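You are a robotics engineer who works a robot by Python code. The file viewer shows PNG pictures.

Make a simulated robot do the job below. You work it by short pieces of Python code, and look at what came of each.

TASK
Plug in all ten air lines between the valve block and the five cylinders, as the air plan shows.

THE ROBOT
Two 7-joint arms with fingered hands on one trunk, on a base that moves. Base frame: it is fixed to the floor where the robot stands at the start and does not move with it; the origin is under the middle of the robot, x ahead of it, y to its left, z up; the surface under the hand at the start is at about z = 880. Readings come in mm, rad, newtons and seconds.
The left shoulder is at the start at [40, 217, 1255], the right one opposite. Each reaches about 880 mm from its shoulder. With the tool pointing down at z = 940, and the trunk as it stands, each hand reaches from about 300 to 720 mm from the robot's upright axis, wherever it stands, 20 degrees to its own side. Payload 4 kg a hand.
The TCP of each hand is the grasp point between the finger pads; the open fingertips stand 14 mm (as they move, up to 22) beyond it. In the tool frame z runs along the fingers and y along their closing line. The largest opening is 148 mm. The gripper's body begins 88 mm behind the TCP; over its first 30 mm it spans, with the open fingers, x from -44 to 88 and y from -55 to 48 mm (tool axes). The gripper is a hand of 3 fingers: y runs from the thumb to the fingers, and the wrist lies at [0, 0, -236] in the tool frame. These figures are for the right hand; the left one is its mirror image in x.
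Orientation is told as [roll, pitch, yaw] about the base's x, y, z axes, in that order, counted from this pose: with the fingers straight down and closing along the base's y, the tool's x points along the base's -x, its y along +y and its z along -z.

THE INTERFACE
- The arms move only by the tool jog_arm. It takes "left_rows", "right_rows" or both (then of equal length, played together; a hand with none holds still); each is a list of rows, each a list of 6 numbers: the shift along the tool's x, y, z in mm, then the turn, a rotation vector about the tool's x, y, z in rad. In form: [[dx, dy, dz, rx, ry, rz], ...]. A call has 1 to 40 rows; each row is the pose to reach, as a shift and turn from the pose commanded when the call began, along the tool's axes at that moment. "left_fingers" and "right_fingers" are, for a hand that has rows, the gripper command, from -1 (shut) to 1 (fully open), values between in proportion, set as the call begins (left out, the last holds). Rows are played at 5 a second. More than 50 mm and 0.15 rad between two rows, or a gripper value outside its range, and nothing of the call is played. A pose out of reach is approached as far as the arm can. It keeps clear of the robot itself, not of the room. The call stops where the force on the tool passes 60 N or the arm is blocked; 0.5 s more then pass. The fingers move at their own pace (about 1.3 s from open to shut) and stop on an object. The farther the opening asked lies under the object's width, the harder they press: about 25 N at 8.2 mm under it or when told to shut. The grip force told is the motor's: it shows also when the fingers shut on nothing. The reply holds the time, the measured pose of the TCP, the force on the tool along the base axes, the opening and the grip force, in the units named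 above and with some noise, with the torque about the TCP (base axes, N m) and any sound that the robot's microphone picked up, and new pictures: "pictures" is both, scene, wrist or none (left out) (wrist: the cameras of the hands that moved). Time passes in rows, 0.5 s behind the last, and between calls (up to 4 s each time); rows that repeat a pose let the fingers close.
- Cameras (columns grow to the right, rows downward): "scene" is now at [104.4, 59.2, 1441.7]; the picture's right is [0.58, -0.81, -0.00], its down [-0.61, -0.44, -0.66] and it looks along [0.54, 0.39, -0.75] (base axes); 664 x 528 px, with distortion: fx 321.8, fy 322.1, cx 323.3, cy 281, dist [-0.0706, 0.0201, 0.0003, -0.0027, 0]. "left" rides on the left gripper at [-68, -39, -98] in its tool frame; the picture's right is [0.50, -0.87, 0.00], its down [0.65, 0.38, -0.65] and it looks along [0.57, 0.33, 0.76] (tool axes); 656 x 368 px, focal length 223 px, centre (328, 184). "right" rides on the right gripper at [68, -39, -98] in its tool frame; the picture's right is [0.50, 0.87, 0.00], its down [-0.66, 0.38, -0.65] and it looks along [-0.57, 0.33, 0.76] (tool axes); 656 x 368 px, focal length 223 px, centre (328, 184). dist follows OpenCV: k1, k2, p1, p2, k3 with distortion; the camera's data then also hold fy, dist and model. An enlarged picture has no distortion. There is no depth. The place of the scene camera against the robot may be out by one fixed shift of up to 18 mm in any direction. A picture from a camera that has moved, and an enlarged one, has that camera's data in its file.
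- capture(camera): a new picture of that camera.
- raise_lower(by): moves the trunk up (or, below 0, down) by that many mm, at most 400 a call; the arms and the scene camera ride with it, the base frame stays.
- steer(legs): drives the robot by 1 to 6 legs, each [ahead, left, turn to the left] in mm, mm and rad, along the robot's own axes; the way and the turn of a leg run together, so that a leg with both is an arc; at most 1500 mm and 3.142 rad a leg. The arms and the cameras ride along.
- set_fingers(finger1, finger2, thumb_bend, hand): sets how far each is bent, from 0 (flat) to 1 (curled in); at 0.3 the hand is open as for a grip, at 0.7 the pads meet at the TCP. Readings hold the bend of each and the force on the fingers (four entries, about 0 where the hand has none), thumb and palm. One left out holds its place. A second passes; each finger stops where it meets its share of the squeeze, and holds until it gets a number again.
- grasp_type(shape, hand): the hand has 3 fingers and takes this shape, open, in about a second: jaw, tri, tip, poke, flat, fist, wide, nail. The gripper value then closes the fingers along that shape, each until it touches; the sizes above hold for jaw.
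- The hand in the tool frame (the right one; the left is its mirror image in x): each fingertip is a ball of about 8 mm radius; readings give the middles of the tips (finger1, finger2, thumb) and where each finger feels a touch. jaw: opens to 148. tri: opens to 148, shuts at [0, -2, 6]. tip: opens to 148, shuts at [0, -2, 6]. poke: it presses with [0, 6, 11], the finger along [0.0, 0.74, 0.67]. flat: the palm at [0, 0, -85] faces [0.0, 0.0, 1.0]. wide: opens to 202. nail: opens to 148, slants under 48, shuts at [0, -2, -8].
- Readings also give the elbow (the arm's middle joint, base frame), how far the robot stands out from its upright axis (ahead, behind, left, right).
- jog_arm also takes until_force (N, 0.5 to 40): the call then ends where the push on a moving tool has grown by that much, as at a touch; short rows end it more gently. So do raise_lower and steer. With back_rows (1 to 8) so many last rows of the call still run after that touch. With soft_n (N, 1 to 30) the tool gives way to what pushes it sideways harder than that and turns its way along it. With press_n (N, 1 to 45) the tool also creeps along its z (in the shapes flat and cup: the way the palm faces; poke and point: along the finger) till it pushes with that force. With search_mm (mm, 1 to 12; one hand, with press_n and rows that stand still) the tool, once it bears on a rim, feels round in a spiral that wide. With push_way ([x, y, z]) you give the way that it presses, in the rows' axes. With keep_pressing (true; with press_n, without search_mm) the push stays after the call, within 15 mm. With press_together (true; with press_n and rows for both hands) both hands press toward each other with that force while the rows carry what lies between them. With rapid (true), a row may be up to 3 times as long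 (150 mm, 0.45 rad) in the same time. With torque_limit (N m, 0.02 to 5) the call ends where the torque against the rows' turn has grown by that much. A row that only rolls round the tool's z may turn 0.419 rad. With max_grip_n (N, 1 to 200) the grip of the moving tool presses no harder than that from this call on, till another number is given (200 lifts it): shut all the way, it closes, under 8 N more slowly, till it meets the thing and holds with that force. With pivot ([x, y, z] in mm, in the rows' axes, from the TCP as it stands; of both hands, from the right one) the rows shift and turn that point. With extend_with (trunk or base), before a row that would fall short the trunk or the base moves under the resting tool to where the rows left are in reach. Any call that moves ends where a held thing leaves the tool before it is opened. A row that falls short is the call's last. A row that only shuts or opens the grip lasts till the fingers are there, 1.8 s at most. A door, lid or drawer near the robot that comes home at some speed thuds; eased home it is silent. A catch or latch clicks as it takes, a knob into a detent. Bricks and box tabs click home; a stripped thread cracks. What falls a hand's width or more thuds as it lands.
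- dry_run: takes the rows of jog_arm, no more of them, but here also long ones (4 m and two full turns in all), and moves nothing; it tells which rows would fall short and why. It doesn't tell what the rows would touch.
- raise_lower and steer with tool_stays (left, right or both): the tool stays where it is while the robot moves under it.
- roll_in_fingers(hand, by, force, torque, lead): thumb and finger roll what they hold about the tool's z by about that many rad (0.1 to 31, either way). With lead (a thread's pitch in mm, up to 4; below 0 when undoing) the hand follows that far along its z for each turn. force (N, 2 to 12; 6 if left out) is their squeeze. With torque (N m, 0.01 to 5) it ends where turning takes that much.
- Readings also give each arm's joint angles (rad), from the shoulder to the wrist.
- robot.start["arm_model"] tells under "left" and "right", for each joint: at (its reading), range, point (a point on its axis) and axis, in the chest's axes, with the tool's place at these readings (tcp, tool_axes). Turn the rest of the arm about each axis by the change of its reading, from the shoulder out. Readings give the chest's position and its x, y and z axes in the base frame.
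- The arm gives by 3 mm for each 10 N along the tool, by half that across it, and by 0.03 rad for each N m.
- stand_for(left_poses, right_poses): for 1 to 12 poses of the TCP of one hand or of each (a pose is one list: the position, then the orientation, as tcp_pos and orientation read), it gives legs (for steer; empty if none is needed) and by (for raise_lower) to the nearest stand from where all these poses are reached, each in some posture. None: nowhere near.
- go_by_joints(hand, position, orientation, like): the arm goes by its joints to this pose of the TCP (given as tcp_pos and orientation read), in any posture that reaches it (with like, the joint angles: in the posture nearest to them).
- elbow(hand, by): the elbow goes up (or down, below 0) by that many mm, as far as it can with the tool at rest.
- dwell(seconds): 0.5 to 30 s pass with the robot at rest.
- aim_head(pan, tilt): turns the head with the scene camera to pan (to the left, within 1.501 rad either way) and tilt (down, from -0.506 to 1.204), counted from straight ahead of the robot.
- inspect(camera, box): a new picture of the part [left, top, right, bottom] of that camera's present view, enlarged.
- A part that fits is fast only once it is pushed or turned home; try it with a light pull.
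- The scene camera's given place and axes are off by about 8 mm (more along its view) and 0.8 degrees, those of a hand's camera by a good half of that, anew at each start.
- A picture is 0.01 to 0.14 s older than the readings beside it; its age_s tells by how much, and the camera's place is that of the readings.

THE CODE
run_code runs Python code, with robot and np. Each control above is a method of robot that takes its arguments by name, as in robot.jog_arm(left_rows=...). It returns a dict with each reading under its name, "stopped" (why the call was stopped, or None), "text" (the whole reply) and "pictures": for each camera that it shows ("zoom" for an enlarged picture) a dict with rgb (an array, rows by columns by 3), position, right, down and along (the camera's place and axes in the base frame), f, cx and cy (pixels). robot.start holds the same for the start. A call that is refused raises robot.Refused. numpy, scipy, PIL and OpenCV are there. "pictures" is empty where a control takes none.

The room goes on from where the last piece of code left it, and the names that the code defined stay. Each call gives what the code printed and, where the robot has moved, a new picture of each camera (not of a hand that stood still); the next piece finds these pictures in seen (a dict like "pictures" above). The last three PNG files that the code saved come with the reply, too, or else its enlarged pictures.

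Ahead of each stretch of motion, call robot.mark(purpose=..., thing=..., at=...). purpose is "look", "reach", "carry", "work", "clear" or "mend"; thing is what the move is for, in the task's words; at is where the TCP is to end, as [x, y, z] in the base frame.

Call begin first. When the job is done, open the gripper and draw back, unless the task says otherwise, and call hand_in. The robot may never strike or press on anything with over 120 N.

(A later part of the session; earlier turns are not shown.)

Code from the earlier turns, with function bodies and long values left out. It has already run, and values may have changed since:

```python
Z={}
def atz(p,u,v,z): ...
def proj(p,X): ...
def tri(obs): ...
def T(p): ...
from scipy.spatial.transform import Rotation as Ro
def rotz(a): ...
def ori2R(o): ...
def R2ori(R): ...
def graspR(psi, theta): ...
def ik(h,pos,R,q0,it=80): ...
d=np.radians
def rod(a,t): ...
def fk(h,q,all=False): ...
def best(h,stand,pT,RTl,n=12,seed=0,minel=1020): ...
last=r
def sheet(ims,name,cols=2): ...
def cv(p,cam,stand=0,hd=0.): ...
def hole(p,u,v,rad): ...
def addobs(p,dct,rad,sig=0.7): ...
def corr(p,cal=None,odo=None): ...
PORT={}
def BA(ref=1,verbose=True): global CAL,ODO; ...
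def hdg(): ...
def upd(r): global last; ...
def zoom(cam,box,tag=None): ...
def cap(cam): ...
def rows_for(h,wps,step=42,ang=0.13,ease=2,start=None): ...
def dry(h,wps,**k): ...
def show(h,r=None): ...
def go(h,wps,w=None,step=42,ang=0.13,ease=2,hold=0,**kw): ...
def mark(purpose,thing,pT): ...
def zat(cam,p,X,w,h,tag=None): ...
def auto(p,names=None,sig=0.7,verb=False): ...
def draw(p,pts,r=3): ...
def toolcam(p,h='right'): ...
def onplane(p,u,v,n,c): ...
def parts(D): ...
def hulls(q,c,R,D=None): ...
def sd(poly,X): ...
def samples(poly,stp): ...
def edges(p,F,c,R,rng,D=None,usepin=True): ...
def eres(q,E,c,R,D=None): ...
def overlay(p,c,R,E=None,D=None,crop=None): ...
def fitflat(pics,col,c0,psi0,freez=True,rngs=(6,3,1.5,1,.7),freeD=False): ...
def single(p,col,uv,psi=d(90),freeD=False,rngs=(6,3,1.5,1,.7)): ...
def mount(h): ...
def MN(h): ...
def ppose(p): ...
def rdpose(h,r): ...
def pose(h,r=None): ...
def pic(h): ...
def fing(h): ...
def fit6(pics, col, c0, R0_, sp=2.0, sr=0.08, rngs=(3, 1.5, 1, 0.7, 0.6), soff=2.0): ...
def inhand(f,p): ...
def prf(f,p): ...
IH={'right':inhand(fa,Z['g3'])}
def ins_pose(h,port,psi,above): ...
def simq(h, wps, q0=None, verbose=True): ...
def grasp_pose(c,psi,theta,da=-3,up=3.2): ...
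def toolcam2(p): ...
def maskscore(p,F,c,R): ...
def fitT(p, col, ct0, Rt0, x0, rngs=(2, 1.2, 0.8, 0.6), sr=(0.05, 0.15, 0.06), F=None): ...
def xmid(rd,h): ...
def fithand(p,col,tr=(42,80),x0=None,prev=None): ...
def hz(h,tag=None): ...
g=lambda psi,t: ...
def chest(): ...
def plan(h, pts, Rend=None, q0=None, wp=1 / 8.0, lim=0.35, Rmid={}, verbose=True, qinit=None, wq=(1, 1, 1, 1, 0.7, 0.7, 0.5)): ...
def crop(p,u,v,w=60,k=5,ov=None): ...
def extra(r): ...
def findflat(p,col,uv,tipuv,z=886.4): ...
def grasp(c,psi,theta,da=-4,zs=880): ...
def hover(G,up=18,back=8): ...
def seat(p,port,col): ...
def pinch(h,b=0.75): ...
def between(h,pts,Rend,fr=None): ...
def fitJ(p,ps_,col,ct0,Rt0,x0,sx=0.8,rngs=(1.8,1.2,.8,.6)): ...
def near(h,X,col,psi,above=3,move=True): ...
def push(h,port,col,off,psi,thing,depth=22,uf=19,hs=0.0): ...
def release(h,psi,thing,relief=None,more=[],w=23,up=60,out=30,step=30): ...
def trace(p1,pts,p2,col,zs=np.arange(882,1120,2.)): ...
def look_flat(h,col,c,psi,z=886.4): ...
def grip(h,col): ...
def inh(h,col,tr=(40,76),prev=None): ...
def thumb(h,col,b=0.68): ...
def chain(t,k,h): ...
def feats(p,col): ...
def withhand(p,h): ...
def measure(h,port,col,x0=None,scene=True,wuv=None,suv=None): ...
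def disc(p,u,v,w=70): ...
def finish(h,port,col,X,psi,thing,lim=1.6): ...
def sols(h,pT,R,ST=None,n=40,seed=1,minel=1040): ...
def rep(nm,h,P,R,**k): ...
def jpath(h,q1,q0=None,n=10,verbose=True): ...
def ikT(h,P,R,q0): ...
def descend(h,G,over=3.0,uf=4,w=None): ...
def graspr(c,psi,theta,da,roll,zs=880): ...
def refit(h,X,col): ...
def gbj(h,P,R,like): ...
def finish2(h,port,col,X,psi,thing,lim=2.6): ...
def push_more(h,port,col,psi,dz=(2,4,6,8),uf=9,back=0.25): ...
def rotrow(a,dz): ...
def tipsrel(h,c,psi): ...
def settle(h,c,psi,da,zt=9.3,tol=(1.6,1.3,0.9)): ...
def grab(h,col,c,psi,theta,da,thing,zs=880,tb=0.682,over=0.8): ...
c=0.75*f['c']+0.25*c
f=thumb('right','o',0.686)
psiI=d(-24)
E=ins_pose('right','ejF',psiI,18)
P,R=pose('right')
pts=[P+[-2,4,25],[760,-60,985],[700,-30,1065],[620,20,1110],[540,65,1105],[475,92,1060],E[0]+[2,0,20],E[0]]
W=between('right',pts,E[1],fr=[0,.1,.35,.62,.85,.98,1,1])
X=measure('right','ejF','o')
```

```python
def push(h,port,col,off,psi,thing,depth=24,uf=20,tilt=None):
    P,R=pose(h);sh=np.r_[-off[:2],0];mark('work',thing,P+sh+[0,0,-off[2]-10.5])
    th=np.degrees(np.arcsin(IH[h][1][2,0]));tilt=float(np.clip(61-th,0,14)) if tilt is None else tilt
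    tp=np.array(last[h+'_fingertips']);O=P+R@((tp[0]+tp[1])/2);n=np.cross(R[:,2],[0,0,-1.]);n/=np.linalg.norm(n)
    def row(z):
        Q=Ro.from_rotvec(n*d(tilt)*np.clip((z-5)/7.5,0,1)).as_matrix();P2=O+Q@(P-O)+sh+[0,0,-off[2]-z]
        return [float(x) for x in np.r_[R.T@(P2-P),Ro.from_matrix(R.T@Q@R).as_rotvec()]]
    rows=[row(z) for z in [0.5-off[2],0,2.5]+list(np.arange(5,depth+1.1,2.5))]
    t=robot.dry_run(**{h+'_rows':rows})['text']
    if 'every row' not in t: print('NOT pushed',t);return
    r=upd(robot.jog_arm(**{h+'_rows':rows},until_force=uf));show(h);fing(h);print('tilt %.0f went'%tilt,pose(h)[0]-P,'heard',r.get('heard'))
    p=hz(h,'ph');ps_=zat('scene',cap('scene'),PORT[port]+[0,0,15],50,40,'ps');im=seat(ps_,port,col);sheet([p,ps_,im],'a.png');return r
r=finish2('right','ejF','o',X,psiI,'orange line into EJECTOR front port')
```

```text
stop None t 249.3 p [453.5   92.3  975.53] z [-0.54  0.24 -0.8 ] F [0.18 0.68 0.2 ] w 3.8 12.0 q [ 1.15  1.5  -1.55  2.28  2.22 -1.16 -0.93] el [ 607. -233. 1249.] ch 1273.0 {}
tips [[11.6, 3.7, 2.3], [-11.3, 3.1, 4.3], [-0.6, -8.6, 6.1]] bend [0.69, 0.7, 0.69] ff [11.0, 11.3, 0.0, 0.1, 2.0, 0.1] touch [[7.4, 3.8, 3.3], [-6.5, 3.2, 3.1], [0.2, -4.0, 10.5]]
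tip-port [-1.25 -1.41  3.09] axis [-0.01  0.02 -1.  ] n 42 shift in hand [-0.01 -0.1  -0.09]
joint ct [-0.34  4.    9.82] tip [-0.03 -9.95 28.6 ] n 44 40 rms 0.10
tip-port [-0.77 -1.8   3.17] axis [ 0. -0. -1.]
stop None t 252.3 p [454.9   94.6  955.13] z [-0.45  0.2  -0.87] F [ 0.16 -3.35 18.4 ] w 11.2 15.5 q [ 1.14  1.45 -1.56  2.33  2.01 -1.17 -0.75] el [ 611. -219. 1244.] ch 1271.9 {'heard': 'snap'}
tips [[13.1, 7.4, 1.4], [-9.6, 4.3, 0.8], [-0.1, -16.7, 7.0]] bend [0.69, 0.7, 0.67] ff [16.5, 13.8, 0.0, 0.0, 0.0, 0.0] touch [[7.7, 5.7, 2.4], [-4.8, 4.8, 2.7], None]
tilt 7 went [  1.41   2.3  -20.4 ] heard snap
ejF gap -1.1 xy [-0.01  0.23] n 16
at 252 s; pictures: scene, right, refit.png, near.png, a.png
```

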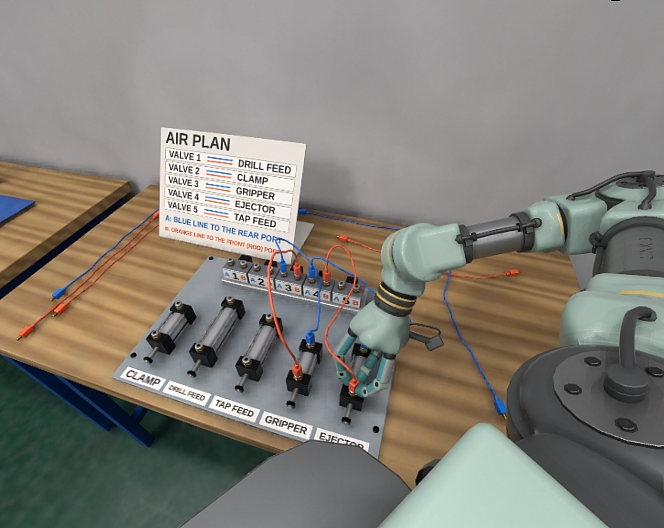

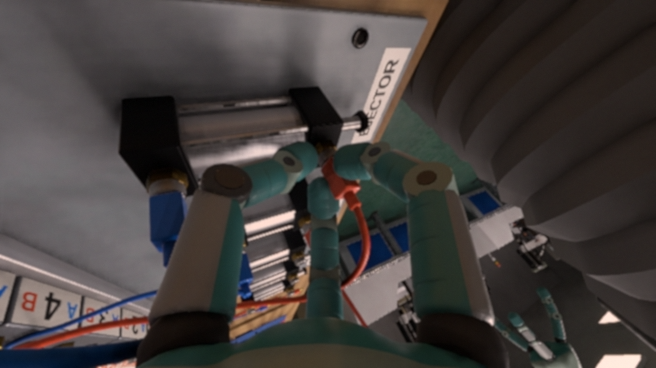

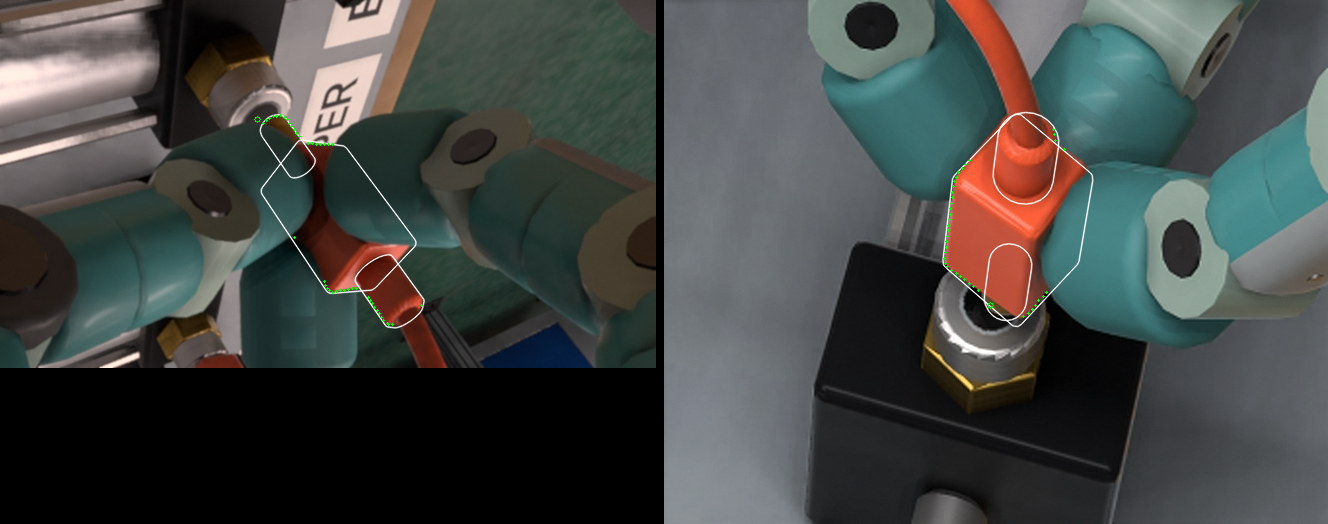

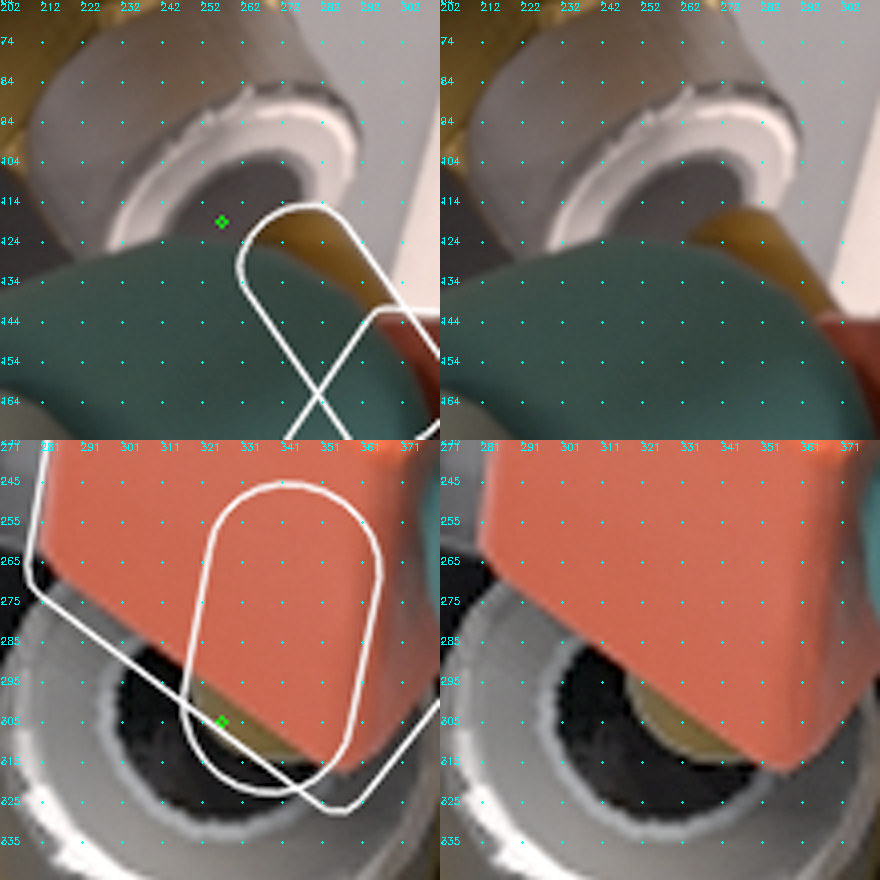

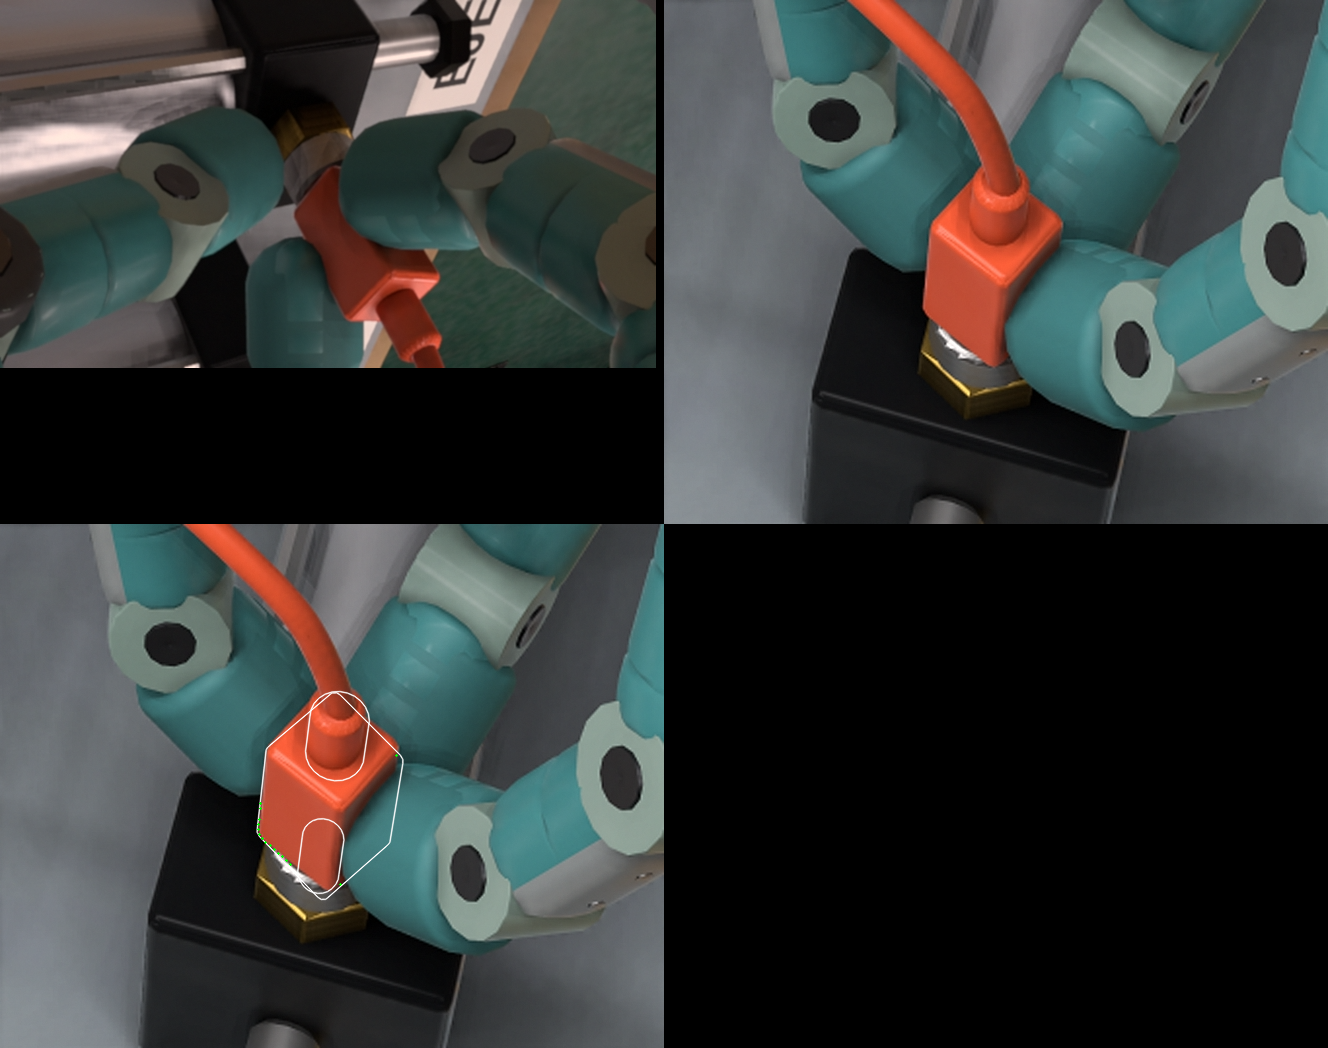

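```python
P,R=pose('right');print(robot.dry_run(right_rows=rows_for('right',[(P+[20,-20,70],R),(P+[50,-45,110],R)]))['text'][:150])
r=release('right',d(-38),'orange line at EJECTOR front port',up=100,out=55,w=25);fing('right')
im=seat(zat('scene',cap('scene'),PORT['ejF']+[0,0,15],50,40),'ejF','o')
sheet([im,zoom('scene',[230,210,480,410],'s1')],'a.png')
```

```text
every row is in reach
right fingertips at the last pose, as now bent (base frame): [[467.0, 164.0, 1059.0], [474.0, 187.0, 1059.0], [487.0, 175.0, 104
stop None t 254.8 p [ 499.46   61.61 1057.41] z [-0.44  0.2  -0.87] F [0.27 0.65 0.3 ] w 26.8 0.1 q [ 1.32  1.62 -1.35  2.29  2.48 -1.57 -0.74] el [ 585. -264. 1277.] ch 1272.8 {}
heard None
tips [[18.3, 9.4, 6.1], [-16.8, 9.9, 5.5], [-0.6, -21.1, 6.0]] bend [0.63, 0.63, 0.63] ff [0.0, 0.1, 0.0, 0.0, 0.0, 0.0] touch None
ejF gap 0.1 xy [-0.05  0.33] n 78
at 255 s; pictures: scene, right, a.png
```

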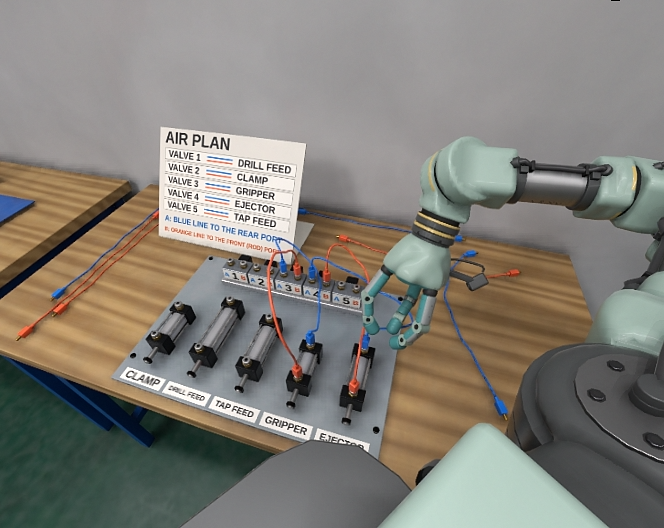

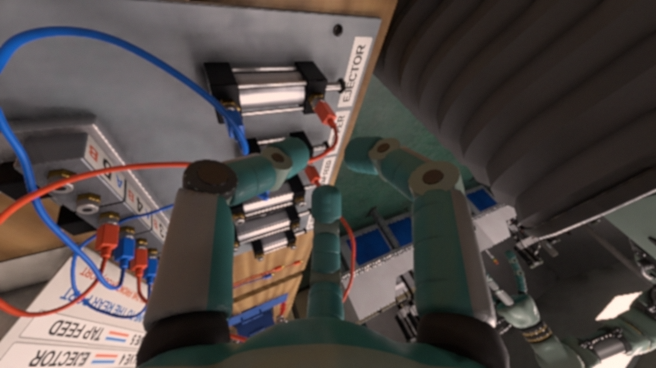

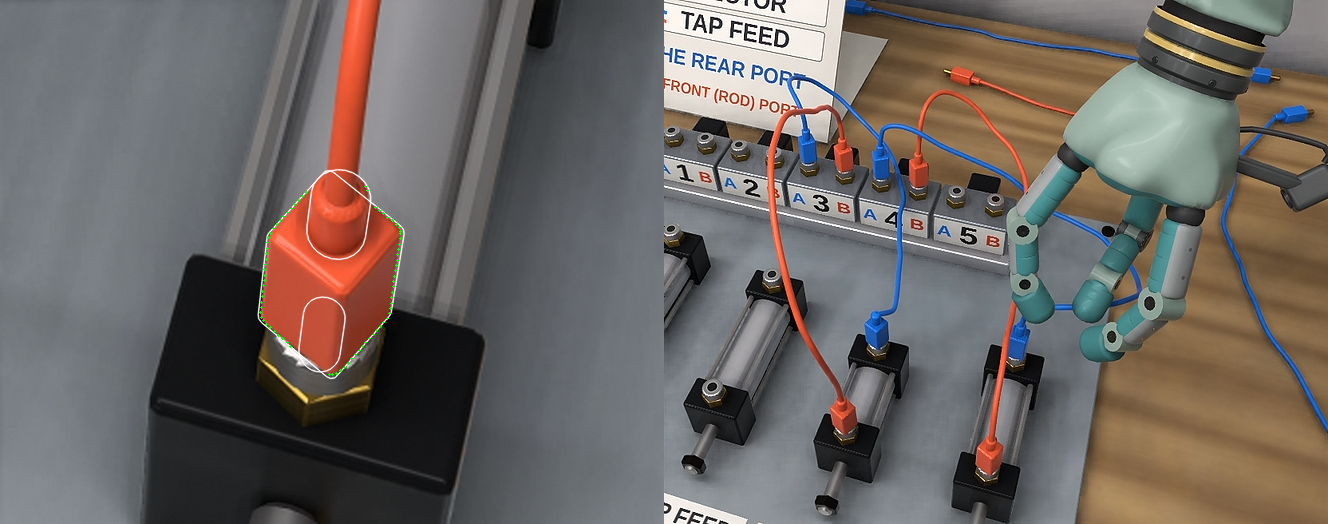

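```python
pw=zoom('right',[0,0,330,368],'w1');ps_=zoom('scene',[295,215,425,345],'s2');print(pw['rgb'].shape,ps_['rgb'].shape)
sheet([pw,ps_],'a.png')
```

```text
(368, 656, 3) (524, 664, 3)
at 255 s; pictures: a.png
```

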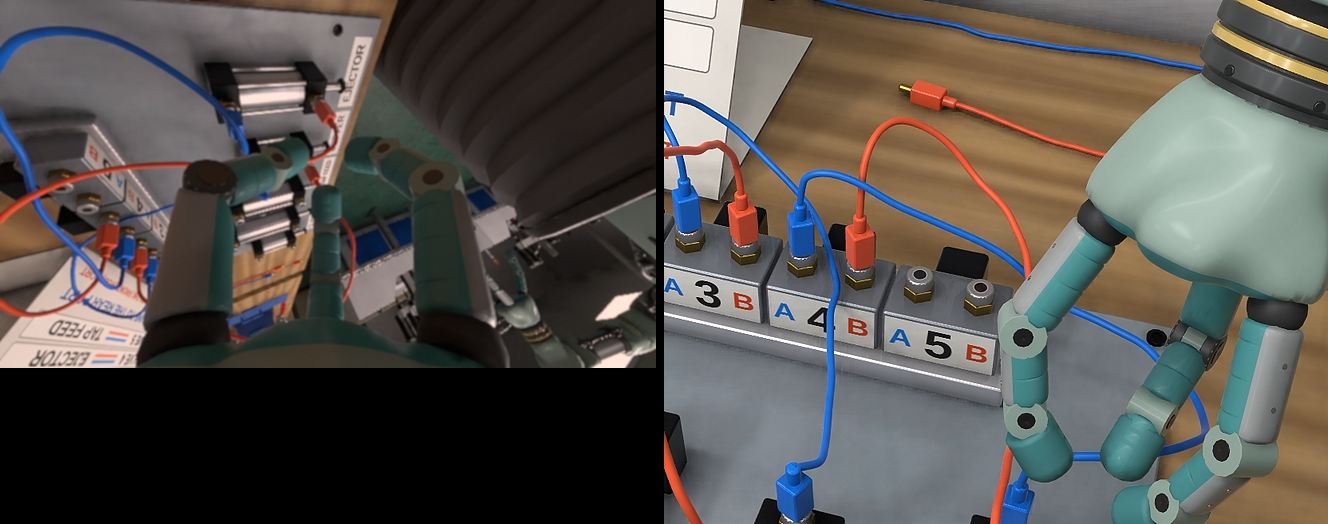

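```python
o_=lambda L:[(u-664,v) for u,v in L]
print('b3');trace(ps_,o_([(820,174),(850,182),(880,196),(920,213),(960,229),(1000,250),(1020,266),(1110,324),(1190,385),(1205,425),(1175,452),(1085,457)]),pw,'b')
print('o3');trace(ps_,o_([(866,160),(880,129),(910,121),(940,135),(970,170),(1000,200),(1022,240),(1027,265),(1003,470)]),pw,'o')
p=zoom('scene',[480,385,524,425],'s3');sheet([p,zoom('scene',[420,220,540,420],'s4')],'a.png')
```

```text
b3
(156, 174) [array([722., 247., 967.]), array([ 684.,  235., 1003.])]
(186, 182) [array([709., 225., 978.]), array([ 679.,  217., 1006.]), array([ 668.,  214., 1016.])]
(216, 196) [array([697., 205., 983.]), array([ 677.,  200., 1002.])]
(256, 213) [array([682., 179., 991.]), array([ 672.,  177., 1000.]), array([ 570.,  156., 1099.])]
(296, 229) [array([670., 155., 996.]), array([ 635.,  149., 1031.]), array([ 619.,  147., 1046.]), array([ 562.,  137., 1102.])]
(336, 250) [array([675., 134., 982.]), array([ 645.,  130., 1012.]), array([ 625.,  128., 1032.]), array([ 610.,  126., 1047.]), array([ 555.,  120., 1102.])]
(356, 266) [array([672., 122., 976.]), array([ 618.,  117., 1031.]), array([ 549.,  111., 1101.])]
(446, 324) [array([657.,  71., 962.])]
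(526, 385) [array([626.,  28., 964.]), array([ 502.,   42., 1107.])]
(541, 425) [array([595.,  20., 974.]), array([ 545.,   27., 1035.])]
(511, 452) [array([572.,  32., 979.])]
(421, 457) [array([ 539.,   71., 1004.]), array([ 468.,   73., 1099.])]
o3
(202, 160) [array([ 690.,  211., 1013.])]
(216, 129) [array([ 708.,  208., 1021.])]
(246, 121) [array([ 724.,  196., 1016.])]
(276, 135) [array([ 707.,  176., 1025.])]
(306, 170) [array([ 663.,  151., 1044.])]
(336, 200) [array([ 644.,  133., 1046.])]
(358, 240) [array([687., 124., 980.]), array([ 631.,  119., 1035.]), array([ 615.,  118., 1051.])]
(363, 265) [array([676., 119., 974.]), array([ 628.,  115., 1022.]), array([ 609.,  113., 1042.]), array([ 544.,  108., 1108.])]
(339, 470) []
at 255 s; pictures: a.png
```

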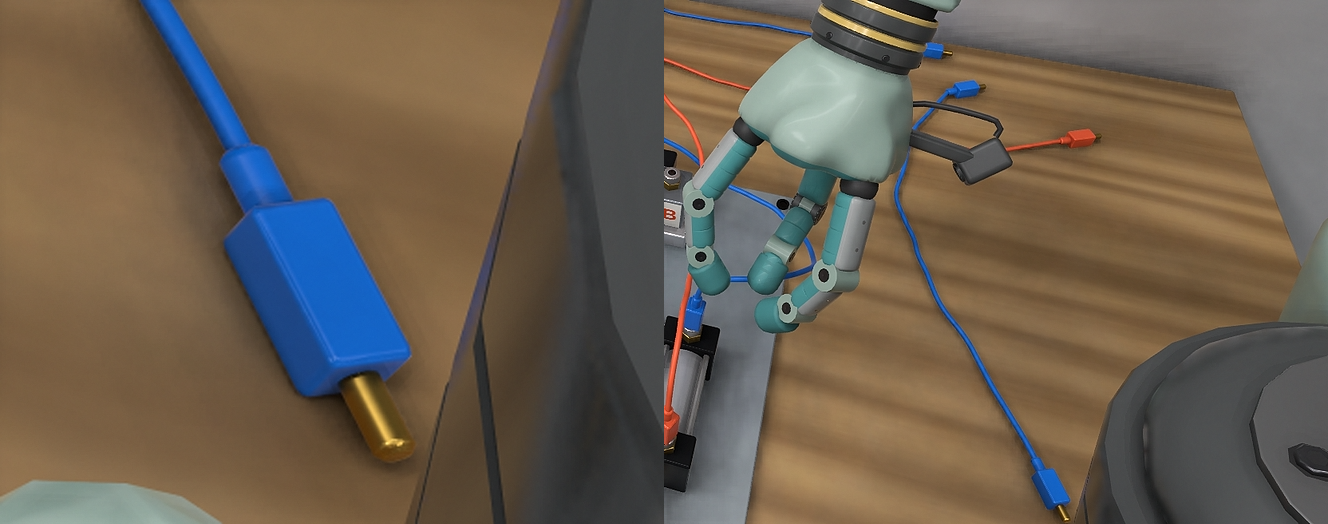

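```python
f=findflat(Z['s3'],'b',(318,295),(397,452));c=f['c'].copy();psi=f['psi']
da=-3.5;G=grasp(c,psi,d(47),da=da);H=hover(G,25,8);P,R=pose('right')
W=between('right',[[535,20,1065],[555,-60,1030],[c[0]+30,c[1]+25,965],H[0]],H[1],fr=[.12,.52,.93,1])
for p_,R_ in W: print(p_.round(),R_[:,2],'cam',(p_+R_@[68,-39,-98]).round(),'wr',(p_+R_@[0,0,-236]).round())
simq('right',W+[G],verbose=True);r=dry('right',W+[G])
sheet([overlay(Z['s3'],f['c'],f['R']),zoom('scene',[305,235,365,285],'t')],'a.png')
```

```text
plug [ 508.8  -169.15  886.4 ] psi -157.5 rms 0.31 [168]
[ 535.   20. 1065.] [-0.41  0.12 -0.9 ] cam [ 562.  -69. 1149.] wr [ 631.   -9. 1278.]
[ 555.  -60. 1030.] [-0.43 -0.16 -0.89] cam [ 537.  -79. 1153.] wr [ 657.  -21. 1239.]
[ 539. -144.  965.] [-0.64 -0.29 -0.72] cam [ 544.  -74. 1069.] wr [ 689.  -76. 1134.]
[ 519. -165.  926.] [-0.68 -0.28 -0.68] cam [ 534.  -85. 1022.] wr [ 678.  -99. 1087.]
True [ 1.31  1.62 -1.35  2.27  2.49 -1.59 -0.7 ] [ 587. -267. 1276.]
True [ 1.32  1.65 -1.34  2.24  2.52 -1.66 -0.63] [ 583. -274. 1279.]
True [ 1.31  1.67 -1.32  2.21  2.56 -1.74 -0.52] [ 578. -280. 1281.]
True [ 1.3   1.68 -1.31  2.2   2.58 -1.8  -0.4 ] [ 575. -284. 1283.]
True [ 1.28  1.69 -1.29  2.19  2.59 -1.85 -0.27] [ 573. -287. 1285.]
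True [ 1.26  1.7  -1.28  2.18  2.6  -1.89 -0.15] [ 572. -288. 1286.]
True [ 1.24  1.7  -1.28  2.17  2.61 -1.93 -0.03] [ 572. -287. 1286.]
True [ 1.21  1.7  -1.28  2.16  2.61 -1.96  0.09] [ 573. -287. 1287.]
True [ 1.19  1.69 -1.28  2.14  2.61 -1.99  0.21] [ 573. -286. 1287.]
True [ 1.16  1.69 -1.28  2.13  2.61 -2.01  0.32] [ 574. -285. 1286.]
True [ 1.13  1.69 -1.28  2.11  2.62 -2.03  0.43] [ 575. -284. 1286.]
True [ 1.11  1.69 -1.29  2.1   2.62 -2.05  0.53] [ 575. -284. 1286.]
True [ 1.08  1.69 -1.3   2.08  2.63 -2.07  0.63] [ 575. -284. 1287.]
True [ 1.05  1.69 -1.3   2.06  2.64 -2.08  0.73] [ 575. -284. 1287.]
True [ 1.02  1.69 -1.32  2.04  2.64 -2.09  0.82] [ 575. -283. 1287.]
True [ 0.99  1.69 -1.33  2.01  2.65 -2.08  0.9 ] [ 575. -283. 1286.]
True [ 0.96  1.69 -1.35  1.99  2.64 -2.07  0.98] [ 575. -283. 1286.]
True [ 0.94  1.69 -1.38  1.96  2.64 -2.05  1.04] [ 575. -283. 1286.]
True [ 0.9   1.69 -1.41  1.93  2.63 -2.02  1.1 ] [ 575. -283. 1285.]
True [ 0.87  1.69 -1.45  1.89  2.61 -1.97  1.14] [ 576. -283. 1284.]
True [ 0.83  1.68 -1.53  1.87  2.54 -1.85  1.14] [ 577. -282. 1280.]
True [ 0.8   1.65 -1.59  1.85  2.49 -1.75  1.11] [ 581. -276. 1271.]
True [ 0.79  1.63 -1.61  1.84  2.46 -1.7   1.08] [ 583. -272. 1265.]
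23 every row is in reach
right fingertips at the last pose, as now bent (base frame): [[528.0, -18.0, 890.0], [549.0, -46.0, 890.0], [522.0, -45.0, 913.0]]
at 255 s; pictures: scene, a.png
```

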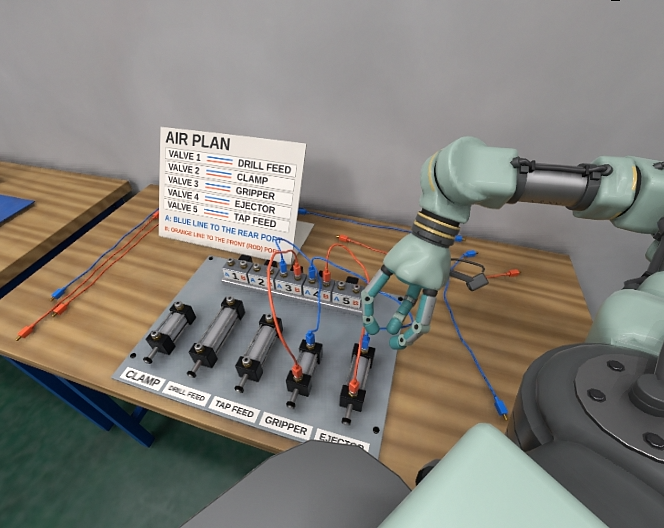

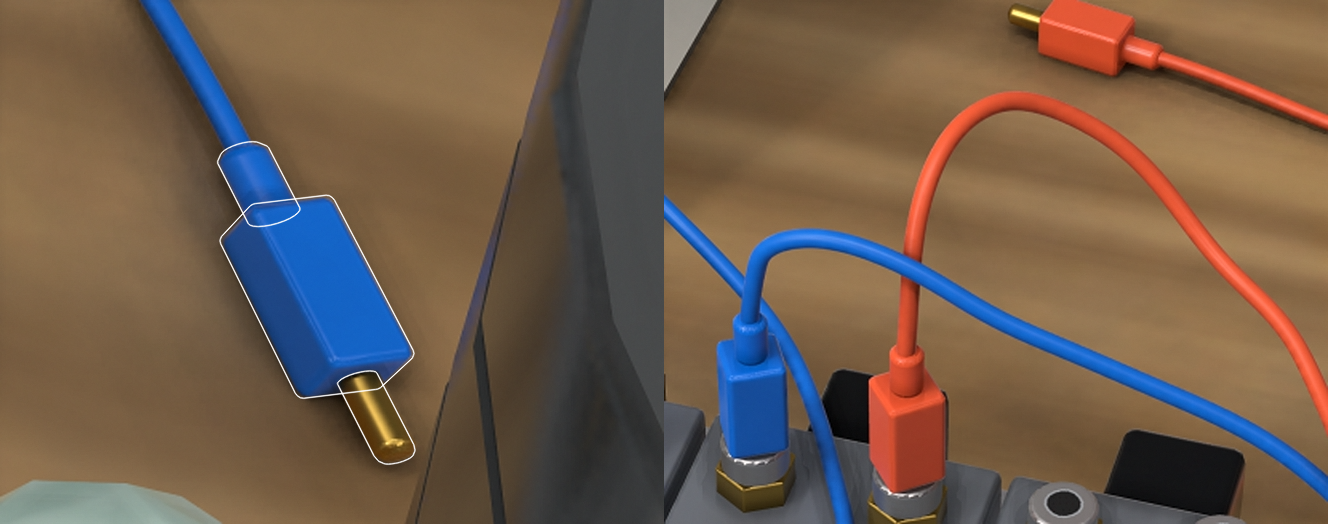

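```python
G=grasp(c,psi,d(51),da=-4);H=hover(G,25,8)
W=between('right',[[535,20,1065],[555,-60,1030],[c[0]+30,c[1]+25,965],H[0]],H[1],fr=[.12,.52,.93,1])
thing='blue line, plug for VALVE 5 port A'
mark('reach',thing,H[0]);go('right',W,w=24,ang=0.145)
f=look_flat('right','b',c,psi)
if np.linalg.norm(f['c']-c)<4 and f['n'][0]>30:
    c=0.75*f['c']+0.25*c
    f=grab('right','b',c,f['psi'],d(51),-3.8,thing)
```

```text
stop None t 259.5 p [ 517.84 -163.13  927.18] z [-0.72 -0.3  -0.63] F [ 0.49  0.29 -0.8 ] w 22.8 0.1 q [ 0.68  1.64 -1.44  1.81  2.6  -1.87  1.15] el [ 579. -271. 1268.] ch 1266.6 {}
plug [ 507.34 -169.88  886.39] psi -157.9 rms 0.17 [92] moved [-1.46 -0.73]
stop None t 261.3 p [ 512.74 -171.51  899.68] z [-0.72 -0.29 -0.63] F [-0.41  0.   -0.3 ] w 22.8 0.1 q [ 0.64  1.61 -1.48  1.77  2.55 -1.78  1.07] el [ 587. -264. 1259.] ch 1266.6 {}
tips [[16.4, 10.4, 5.7], [-16.9, 10.1, 5.6], [-0.3, -20.1, 5.5]] bend [0.64, 0.64, 0.63] ff [0.0, 0.0, 0.0, 0.0, 0.1, 0.1] touch None
off [ 1.57 -3.22 -1.66]
tips [[-5.4, -13.4, 8.3], [-5.5, 20.5, 8.3]]
tips [[16.4, 10.4, 5.7], [-16.9, 10.1, 5.6], [-0.3, -20.1, 5.5]] bend [0.64, 0.64, 0.63] ff [0.0, 0.1, 0.0, 0.0, 0.0, 0.0] touch None
tips [[-5.0, -18.1, 8.7], [-5.1, 15.8, 8.6]]
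stop None t 262.6 p [ 510.71 -167.18  900.09] z [-0.72 -0.29 -0.63] F [ 0.23  0.87 -0.1 ] w 9.6 12.3 q [ 0.64  1.61 -1.47  1.78  2.55 -1.78  1.08] el [ 586. -264. 1256.] ch 1266.6 {}
tips [[12.1, 1.8, 4.4], [-10.8, 2.2, 3.2], [-0.3, -20.1, 5.5]] bend [0.69, 0.7, 0.64] ff [11.9, 12.0, 0.1, 0.0, 0.0, 0.0] touch [[6.7, 0.9, 3.1], [-6.3, 2.1, 4.1], None]
ct [-0.03  1.45  9.59] theta 49.8 side -3.3 roll 0.5 tip [ -1.38 -13.63  27.43] | pinch a,u [-4.81  3.32] thumb [10.79 19.1 ] | bias -0.20 rms 0.13 n 80 sdrot [1.6  0.59 0.36]
at 263 s; pictures: scene, right, a.png
```

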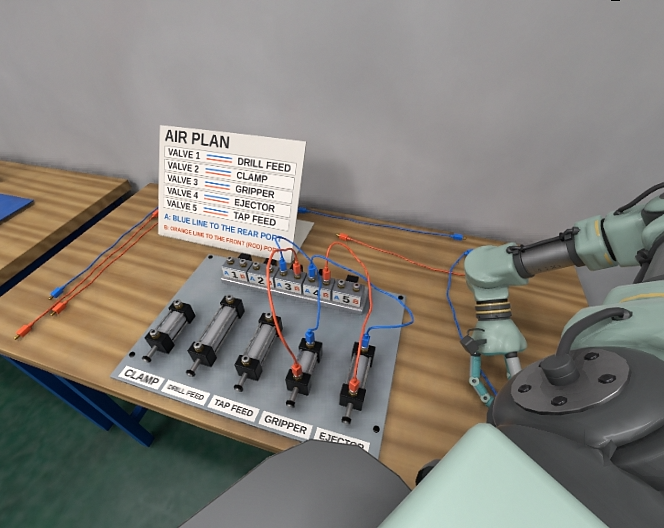

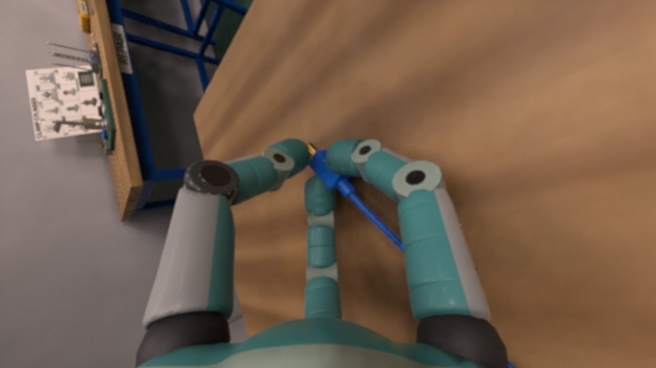

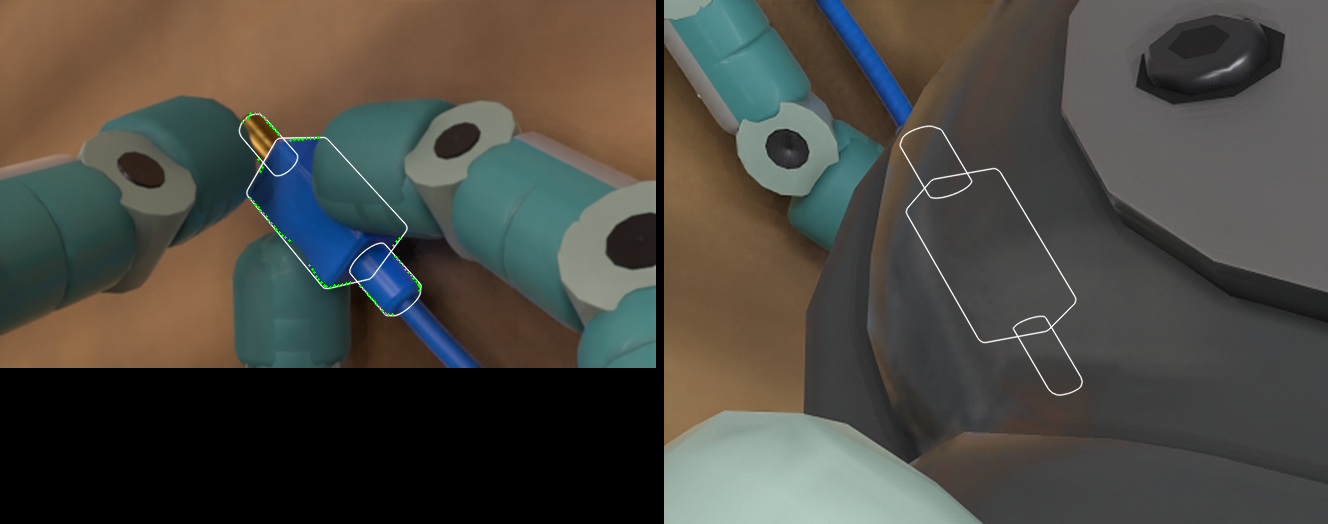

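```python
f=thumb('right','b',0.682)
psiI=d(-48);E=ins_pose('right','5A',psiI,15);P,R=pose('right');print(E[0],E[1][:,2])
pts=[P+[5,2,25],[560,-145,985],[650,-90,1030],[740,-10,1040],[785,80,1020],[770,140,998],E[0]+[55,-6,0]]
W=between('right',pts,E[1],fr=[0,.1,.35,.62,.88,1,1])
for p_,R_ in W: print(p_.round(),R_[:,2],'cam',(p_+R_@[68,-39,-98]).round(),'wr',(p_+R_@[0,0,-236]).round())
r=dry('right',W+[E,ins_pose('right','5A',psiI,-20)],ang=0.145);print(simq('right',W,verbose=False))
if 'every row' in r['text']:
    mark('carry','blue line to VALVE 5 port A',W[-1][0]);go('right',W,step=40,ang=0.14);fing('right')
    f=inh('right','b');sheet([zoom('scene',[295,205,425,335],'s2')],'b.png')
```

```text
stop None t 263.6 p [ 510.7  -167.19  900.  ] z [-0.72 -0.29 -0.63] F [ 0.48 -0.13 -0.6 ] w 3.9 13.5 q [ 0.64  1.61 -1.47  1.78  2.55 -1.78  1.08] el [ 586. -264. 1256.] ch 1266.6 {}
tips [[11.9, 2.9, 4.4], [-10.8, 3.2, 3.5], [-0.8, -10.4, 7.3]] bend [0.69, 0.69, 0.69] ff [12.6, 12.5, 0.0, 0.0, 1.8, 0.1] touch [[7.0, 3.0, 4.6], [-6.2, 3.2, 3.8], [-0.4, -6.5, 10.8]]
ct [-0.02  3.23  9.78] theta 54.1 side -3.2 roll 0.8 tip [ -1.33 -10.48  28.7 ] | pinch a,u [-4.64  3.57] thumb [ 6.03 12.49] | bias -0.20 rms 0.12 n 58 sdrot [1.71 0.73 0.44]
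[680.62 170.04 996.02] [-0.43  0.4  -0.81]
[ 516. -165.  925.] [-0.72 -0.29 -0.63] cam [ 538.  -83. 1017.] wr [ 686.  -96. 1073.]
[ 560. -145.  985.] [-0.66 -0.28 -0.7 ] cam [ 568.  -77. 1090.] wr [ 715.  -79. 1150.]
[ 650.  -90. 1030.] [-0.51 -0.17 -0.84] cam [ 633.  -73. 1153.] wr [ 770.  -51. 1229.]
[ 740.  -10. 1040.] [-0.41  0.06 -0.91] cam [ 718.  -57. 1154.] wr [ 836.  -24. 1255.]
[ 785.   80. 1020.] [-0.4   0.3  -0.86] cam [ 783.  -16. 1101.] wr [ 880.    8. 1224.]
[770. 140. 998.] [-0.43  0.4  -0.81] cam [ 783.   31. 1058.] wr [ 872.   46. 1189.]
[736. 164. 996.] [-0.43  0.4  -0.81] cam [ 749.   55. 1056.] wr [ 837.   70. 1187.]
22 every row is in reach
right fingertips at the last pose, as now bent (base frame): [[607.0, 329.0, 962.0], [620.0, 348.0, 961.0], [621.0, 334.0, 951.0]]
[ 0.83  1.04 -0.52  1.13  2.46 -2.13 -0.65]
stop None t 269.0 p [737.   163.2  997.99] z [-0.43  0.4  -0.81] F [-0.42 -0.41 -0.2 ] w 3.1 13.2 q [ 0.81  1.05 -0.49  1.14  2.46 -2.14 -0.64] el [ 623. -111. 1153.] ch 1270.5 {}
tips [[11.9, 2.9, 4.4], [-10.8, 3.2, 3.5], [-0.8, -10.4, 7.3]] bend [0.69, 0.69, 0.7] ff [12.2, 12.3, 0.0, 0.1, 1.4, 0.0] touch [[7.2, 2.4, 3.7], [-5.3, 3.0, 3.9], [0.5, -5.3, 10.9]]
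ct [0.24 3.69 9.65] theta 56.1 side -2.0 roll -4.2 tip [-0.57 -9.34 29.07] | pinch a,u [-4.39  3.69] thumb [ 5.93 13.04] | bias -0.19 rms 0.12 n 51 sdrot [2.36 0.7  0.44]
at 269 s; pictures: scene, right, a.png, b.png
```

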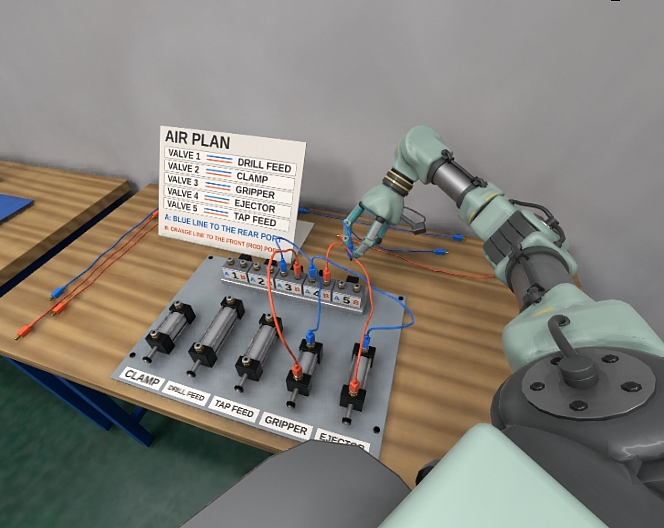

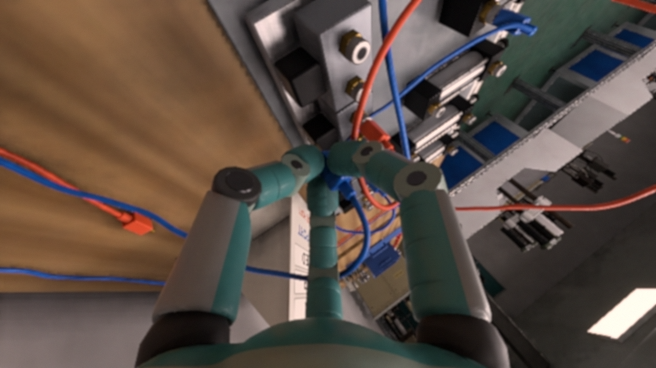

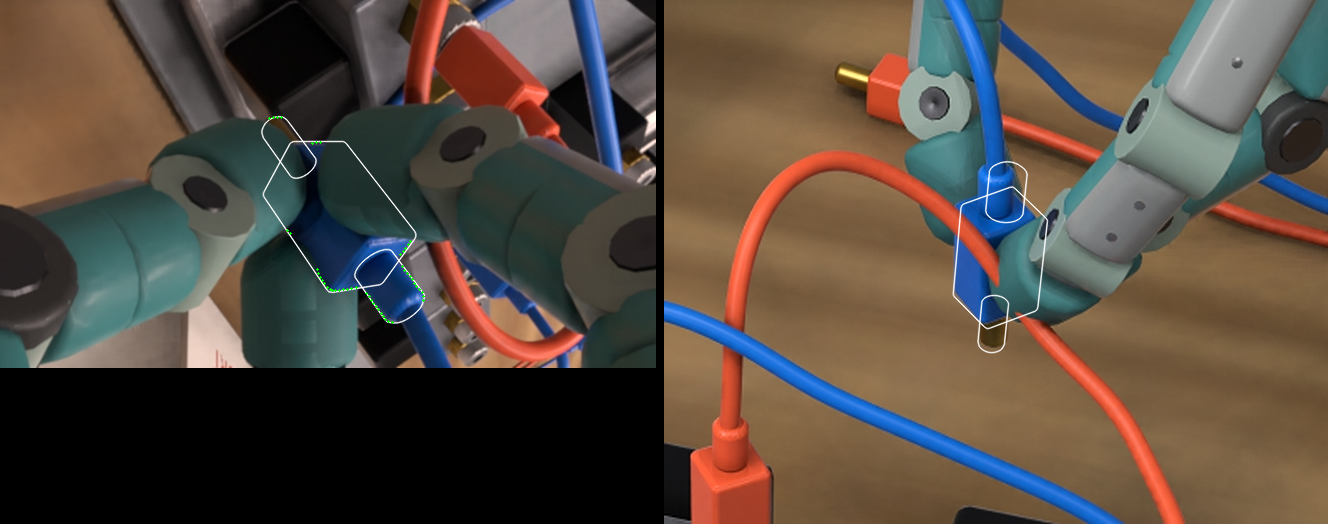

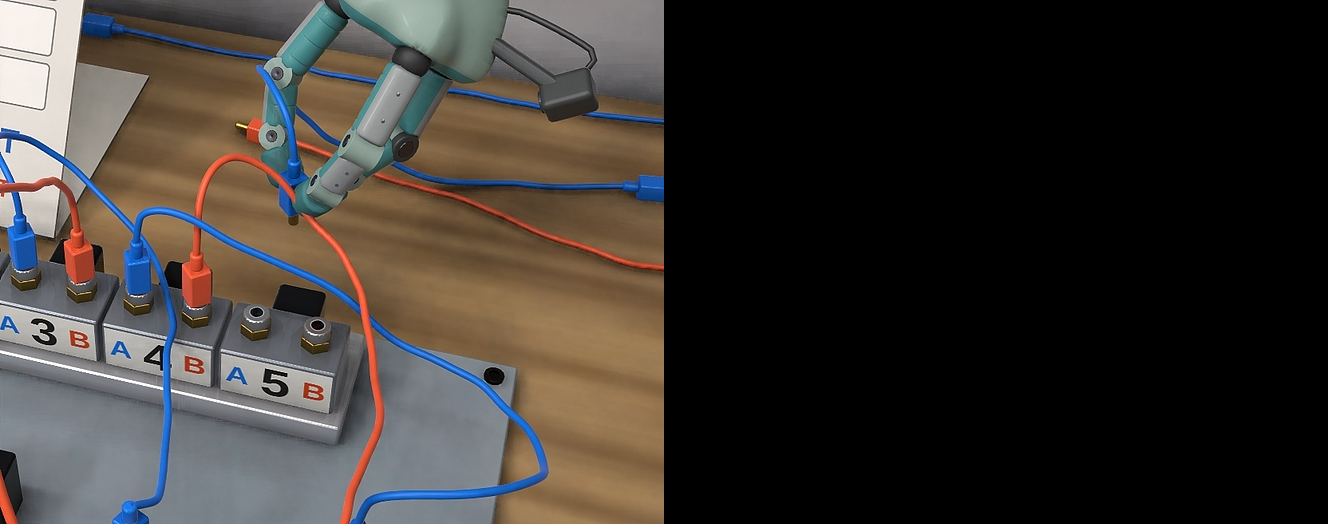

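```python
E=ins_pose('right','5A',psiI,16)
mark('carry','blue line to VALVE 5 port A',E[0]);go('right',[E],step=16,ease=1);fing('right');print(pose('right')[0]-E[0])
X=measure('right','5A','b')
```

```text
stop None t 270.6 p [680.3  168.75 995.08] z [-0.37  0.42 -0.83] F [ 0.61 -0.05 -0.4 ] w 3.4 12.8 q [ 0.59  1.17 -0.43  1.54  2.35 -1.82 -0.53] el [ 612. -163. 1155.] ch 1269.4 {}
tips [[11.9, 2.9, 4.4], [-10.8, 3.2, 3.5], [0.7, -9.6, 6.5]] bend [0.69, 0.69, 0.7] ff [12.0, 12.2, 0.0, 0.1, 1.3, 0.0] touch [[6.4, 3.4, 4.2], [-6.1, 3.5, 4.0], [0.1, -5.2, 10.7]]
[ 0.06 -0.81 -1.87]
ct [0.25 3.78 9.39] theta 55.3 side -1.5 roll -1.2 tip [-0.35 -9.54 28.61] | pinch a,u [-4.06  3.7 ] thumb [ 5.24 12.63] | bias -0.35 rms 0.12 n 52 sdrot [2.32 0.65 0.42]
wrist hole [ 0.62 -2.29  0.  ] scene hole [0.32 0.08 0.  ] tri [ 0.84 -0.1  -1.26] [0.6, 0.6]
joint ct [-0.51  3.96 10.3 ] tip [ -0.87 -10.12  28.99] n 55 64 rms 0.11
port [ 0.51 -0.45 -1.63] tip-port [ 0.11 -0.64 15.42] axis [ 0.02 -0.05 -1.  ]
at 271 s; pictures: scene, right, a.png
```

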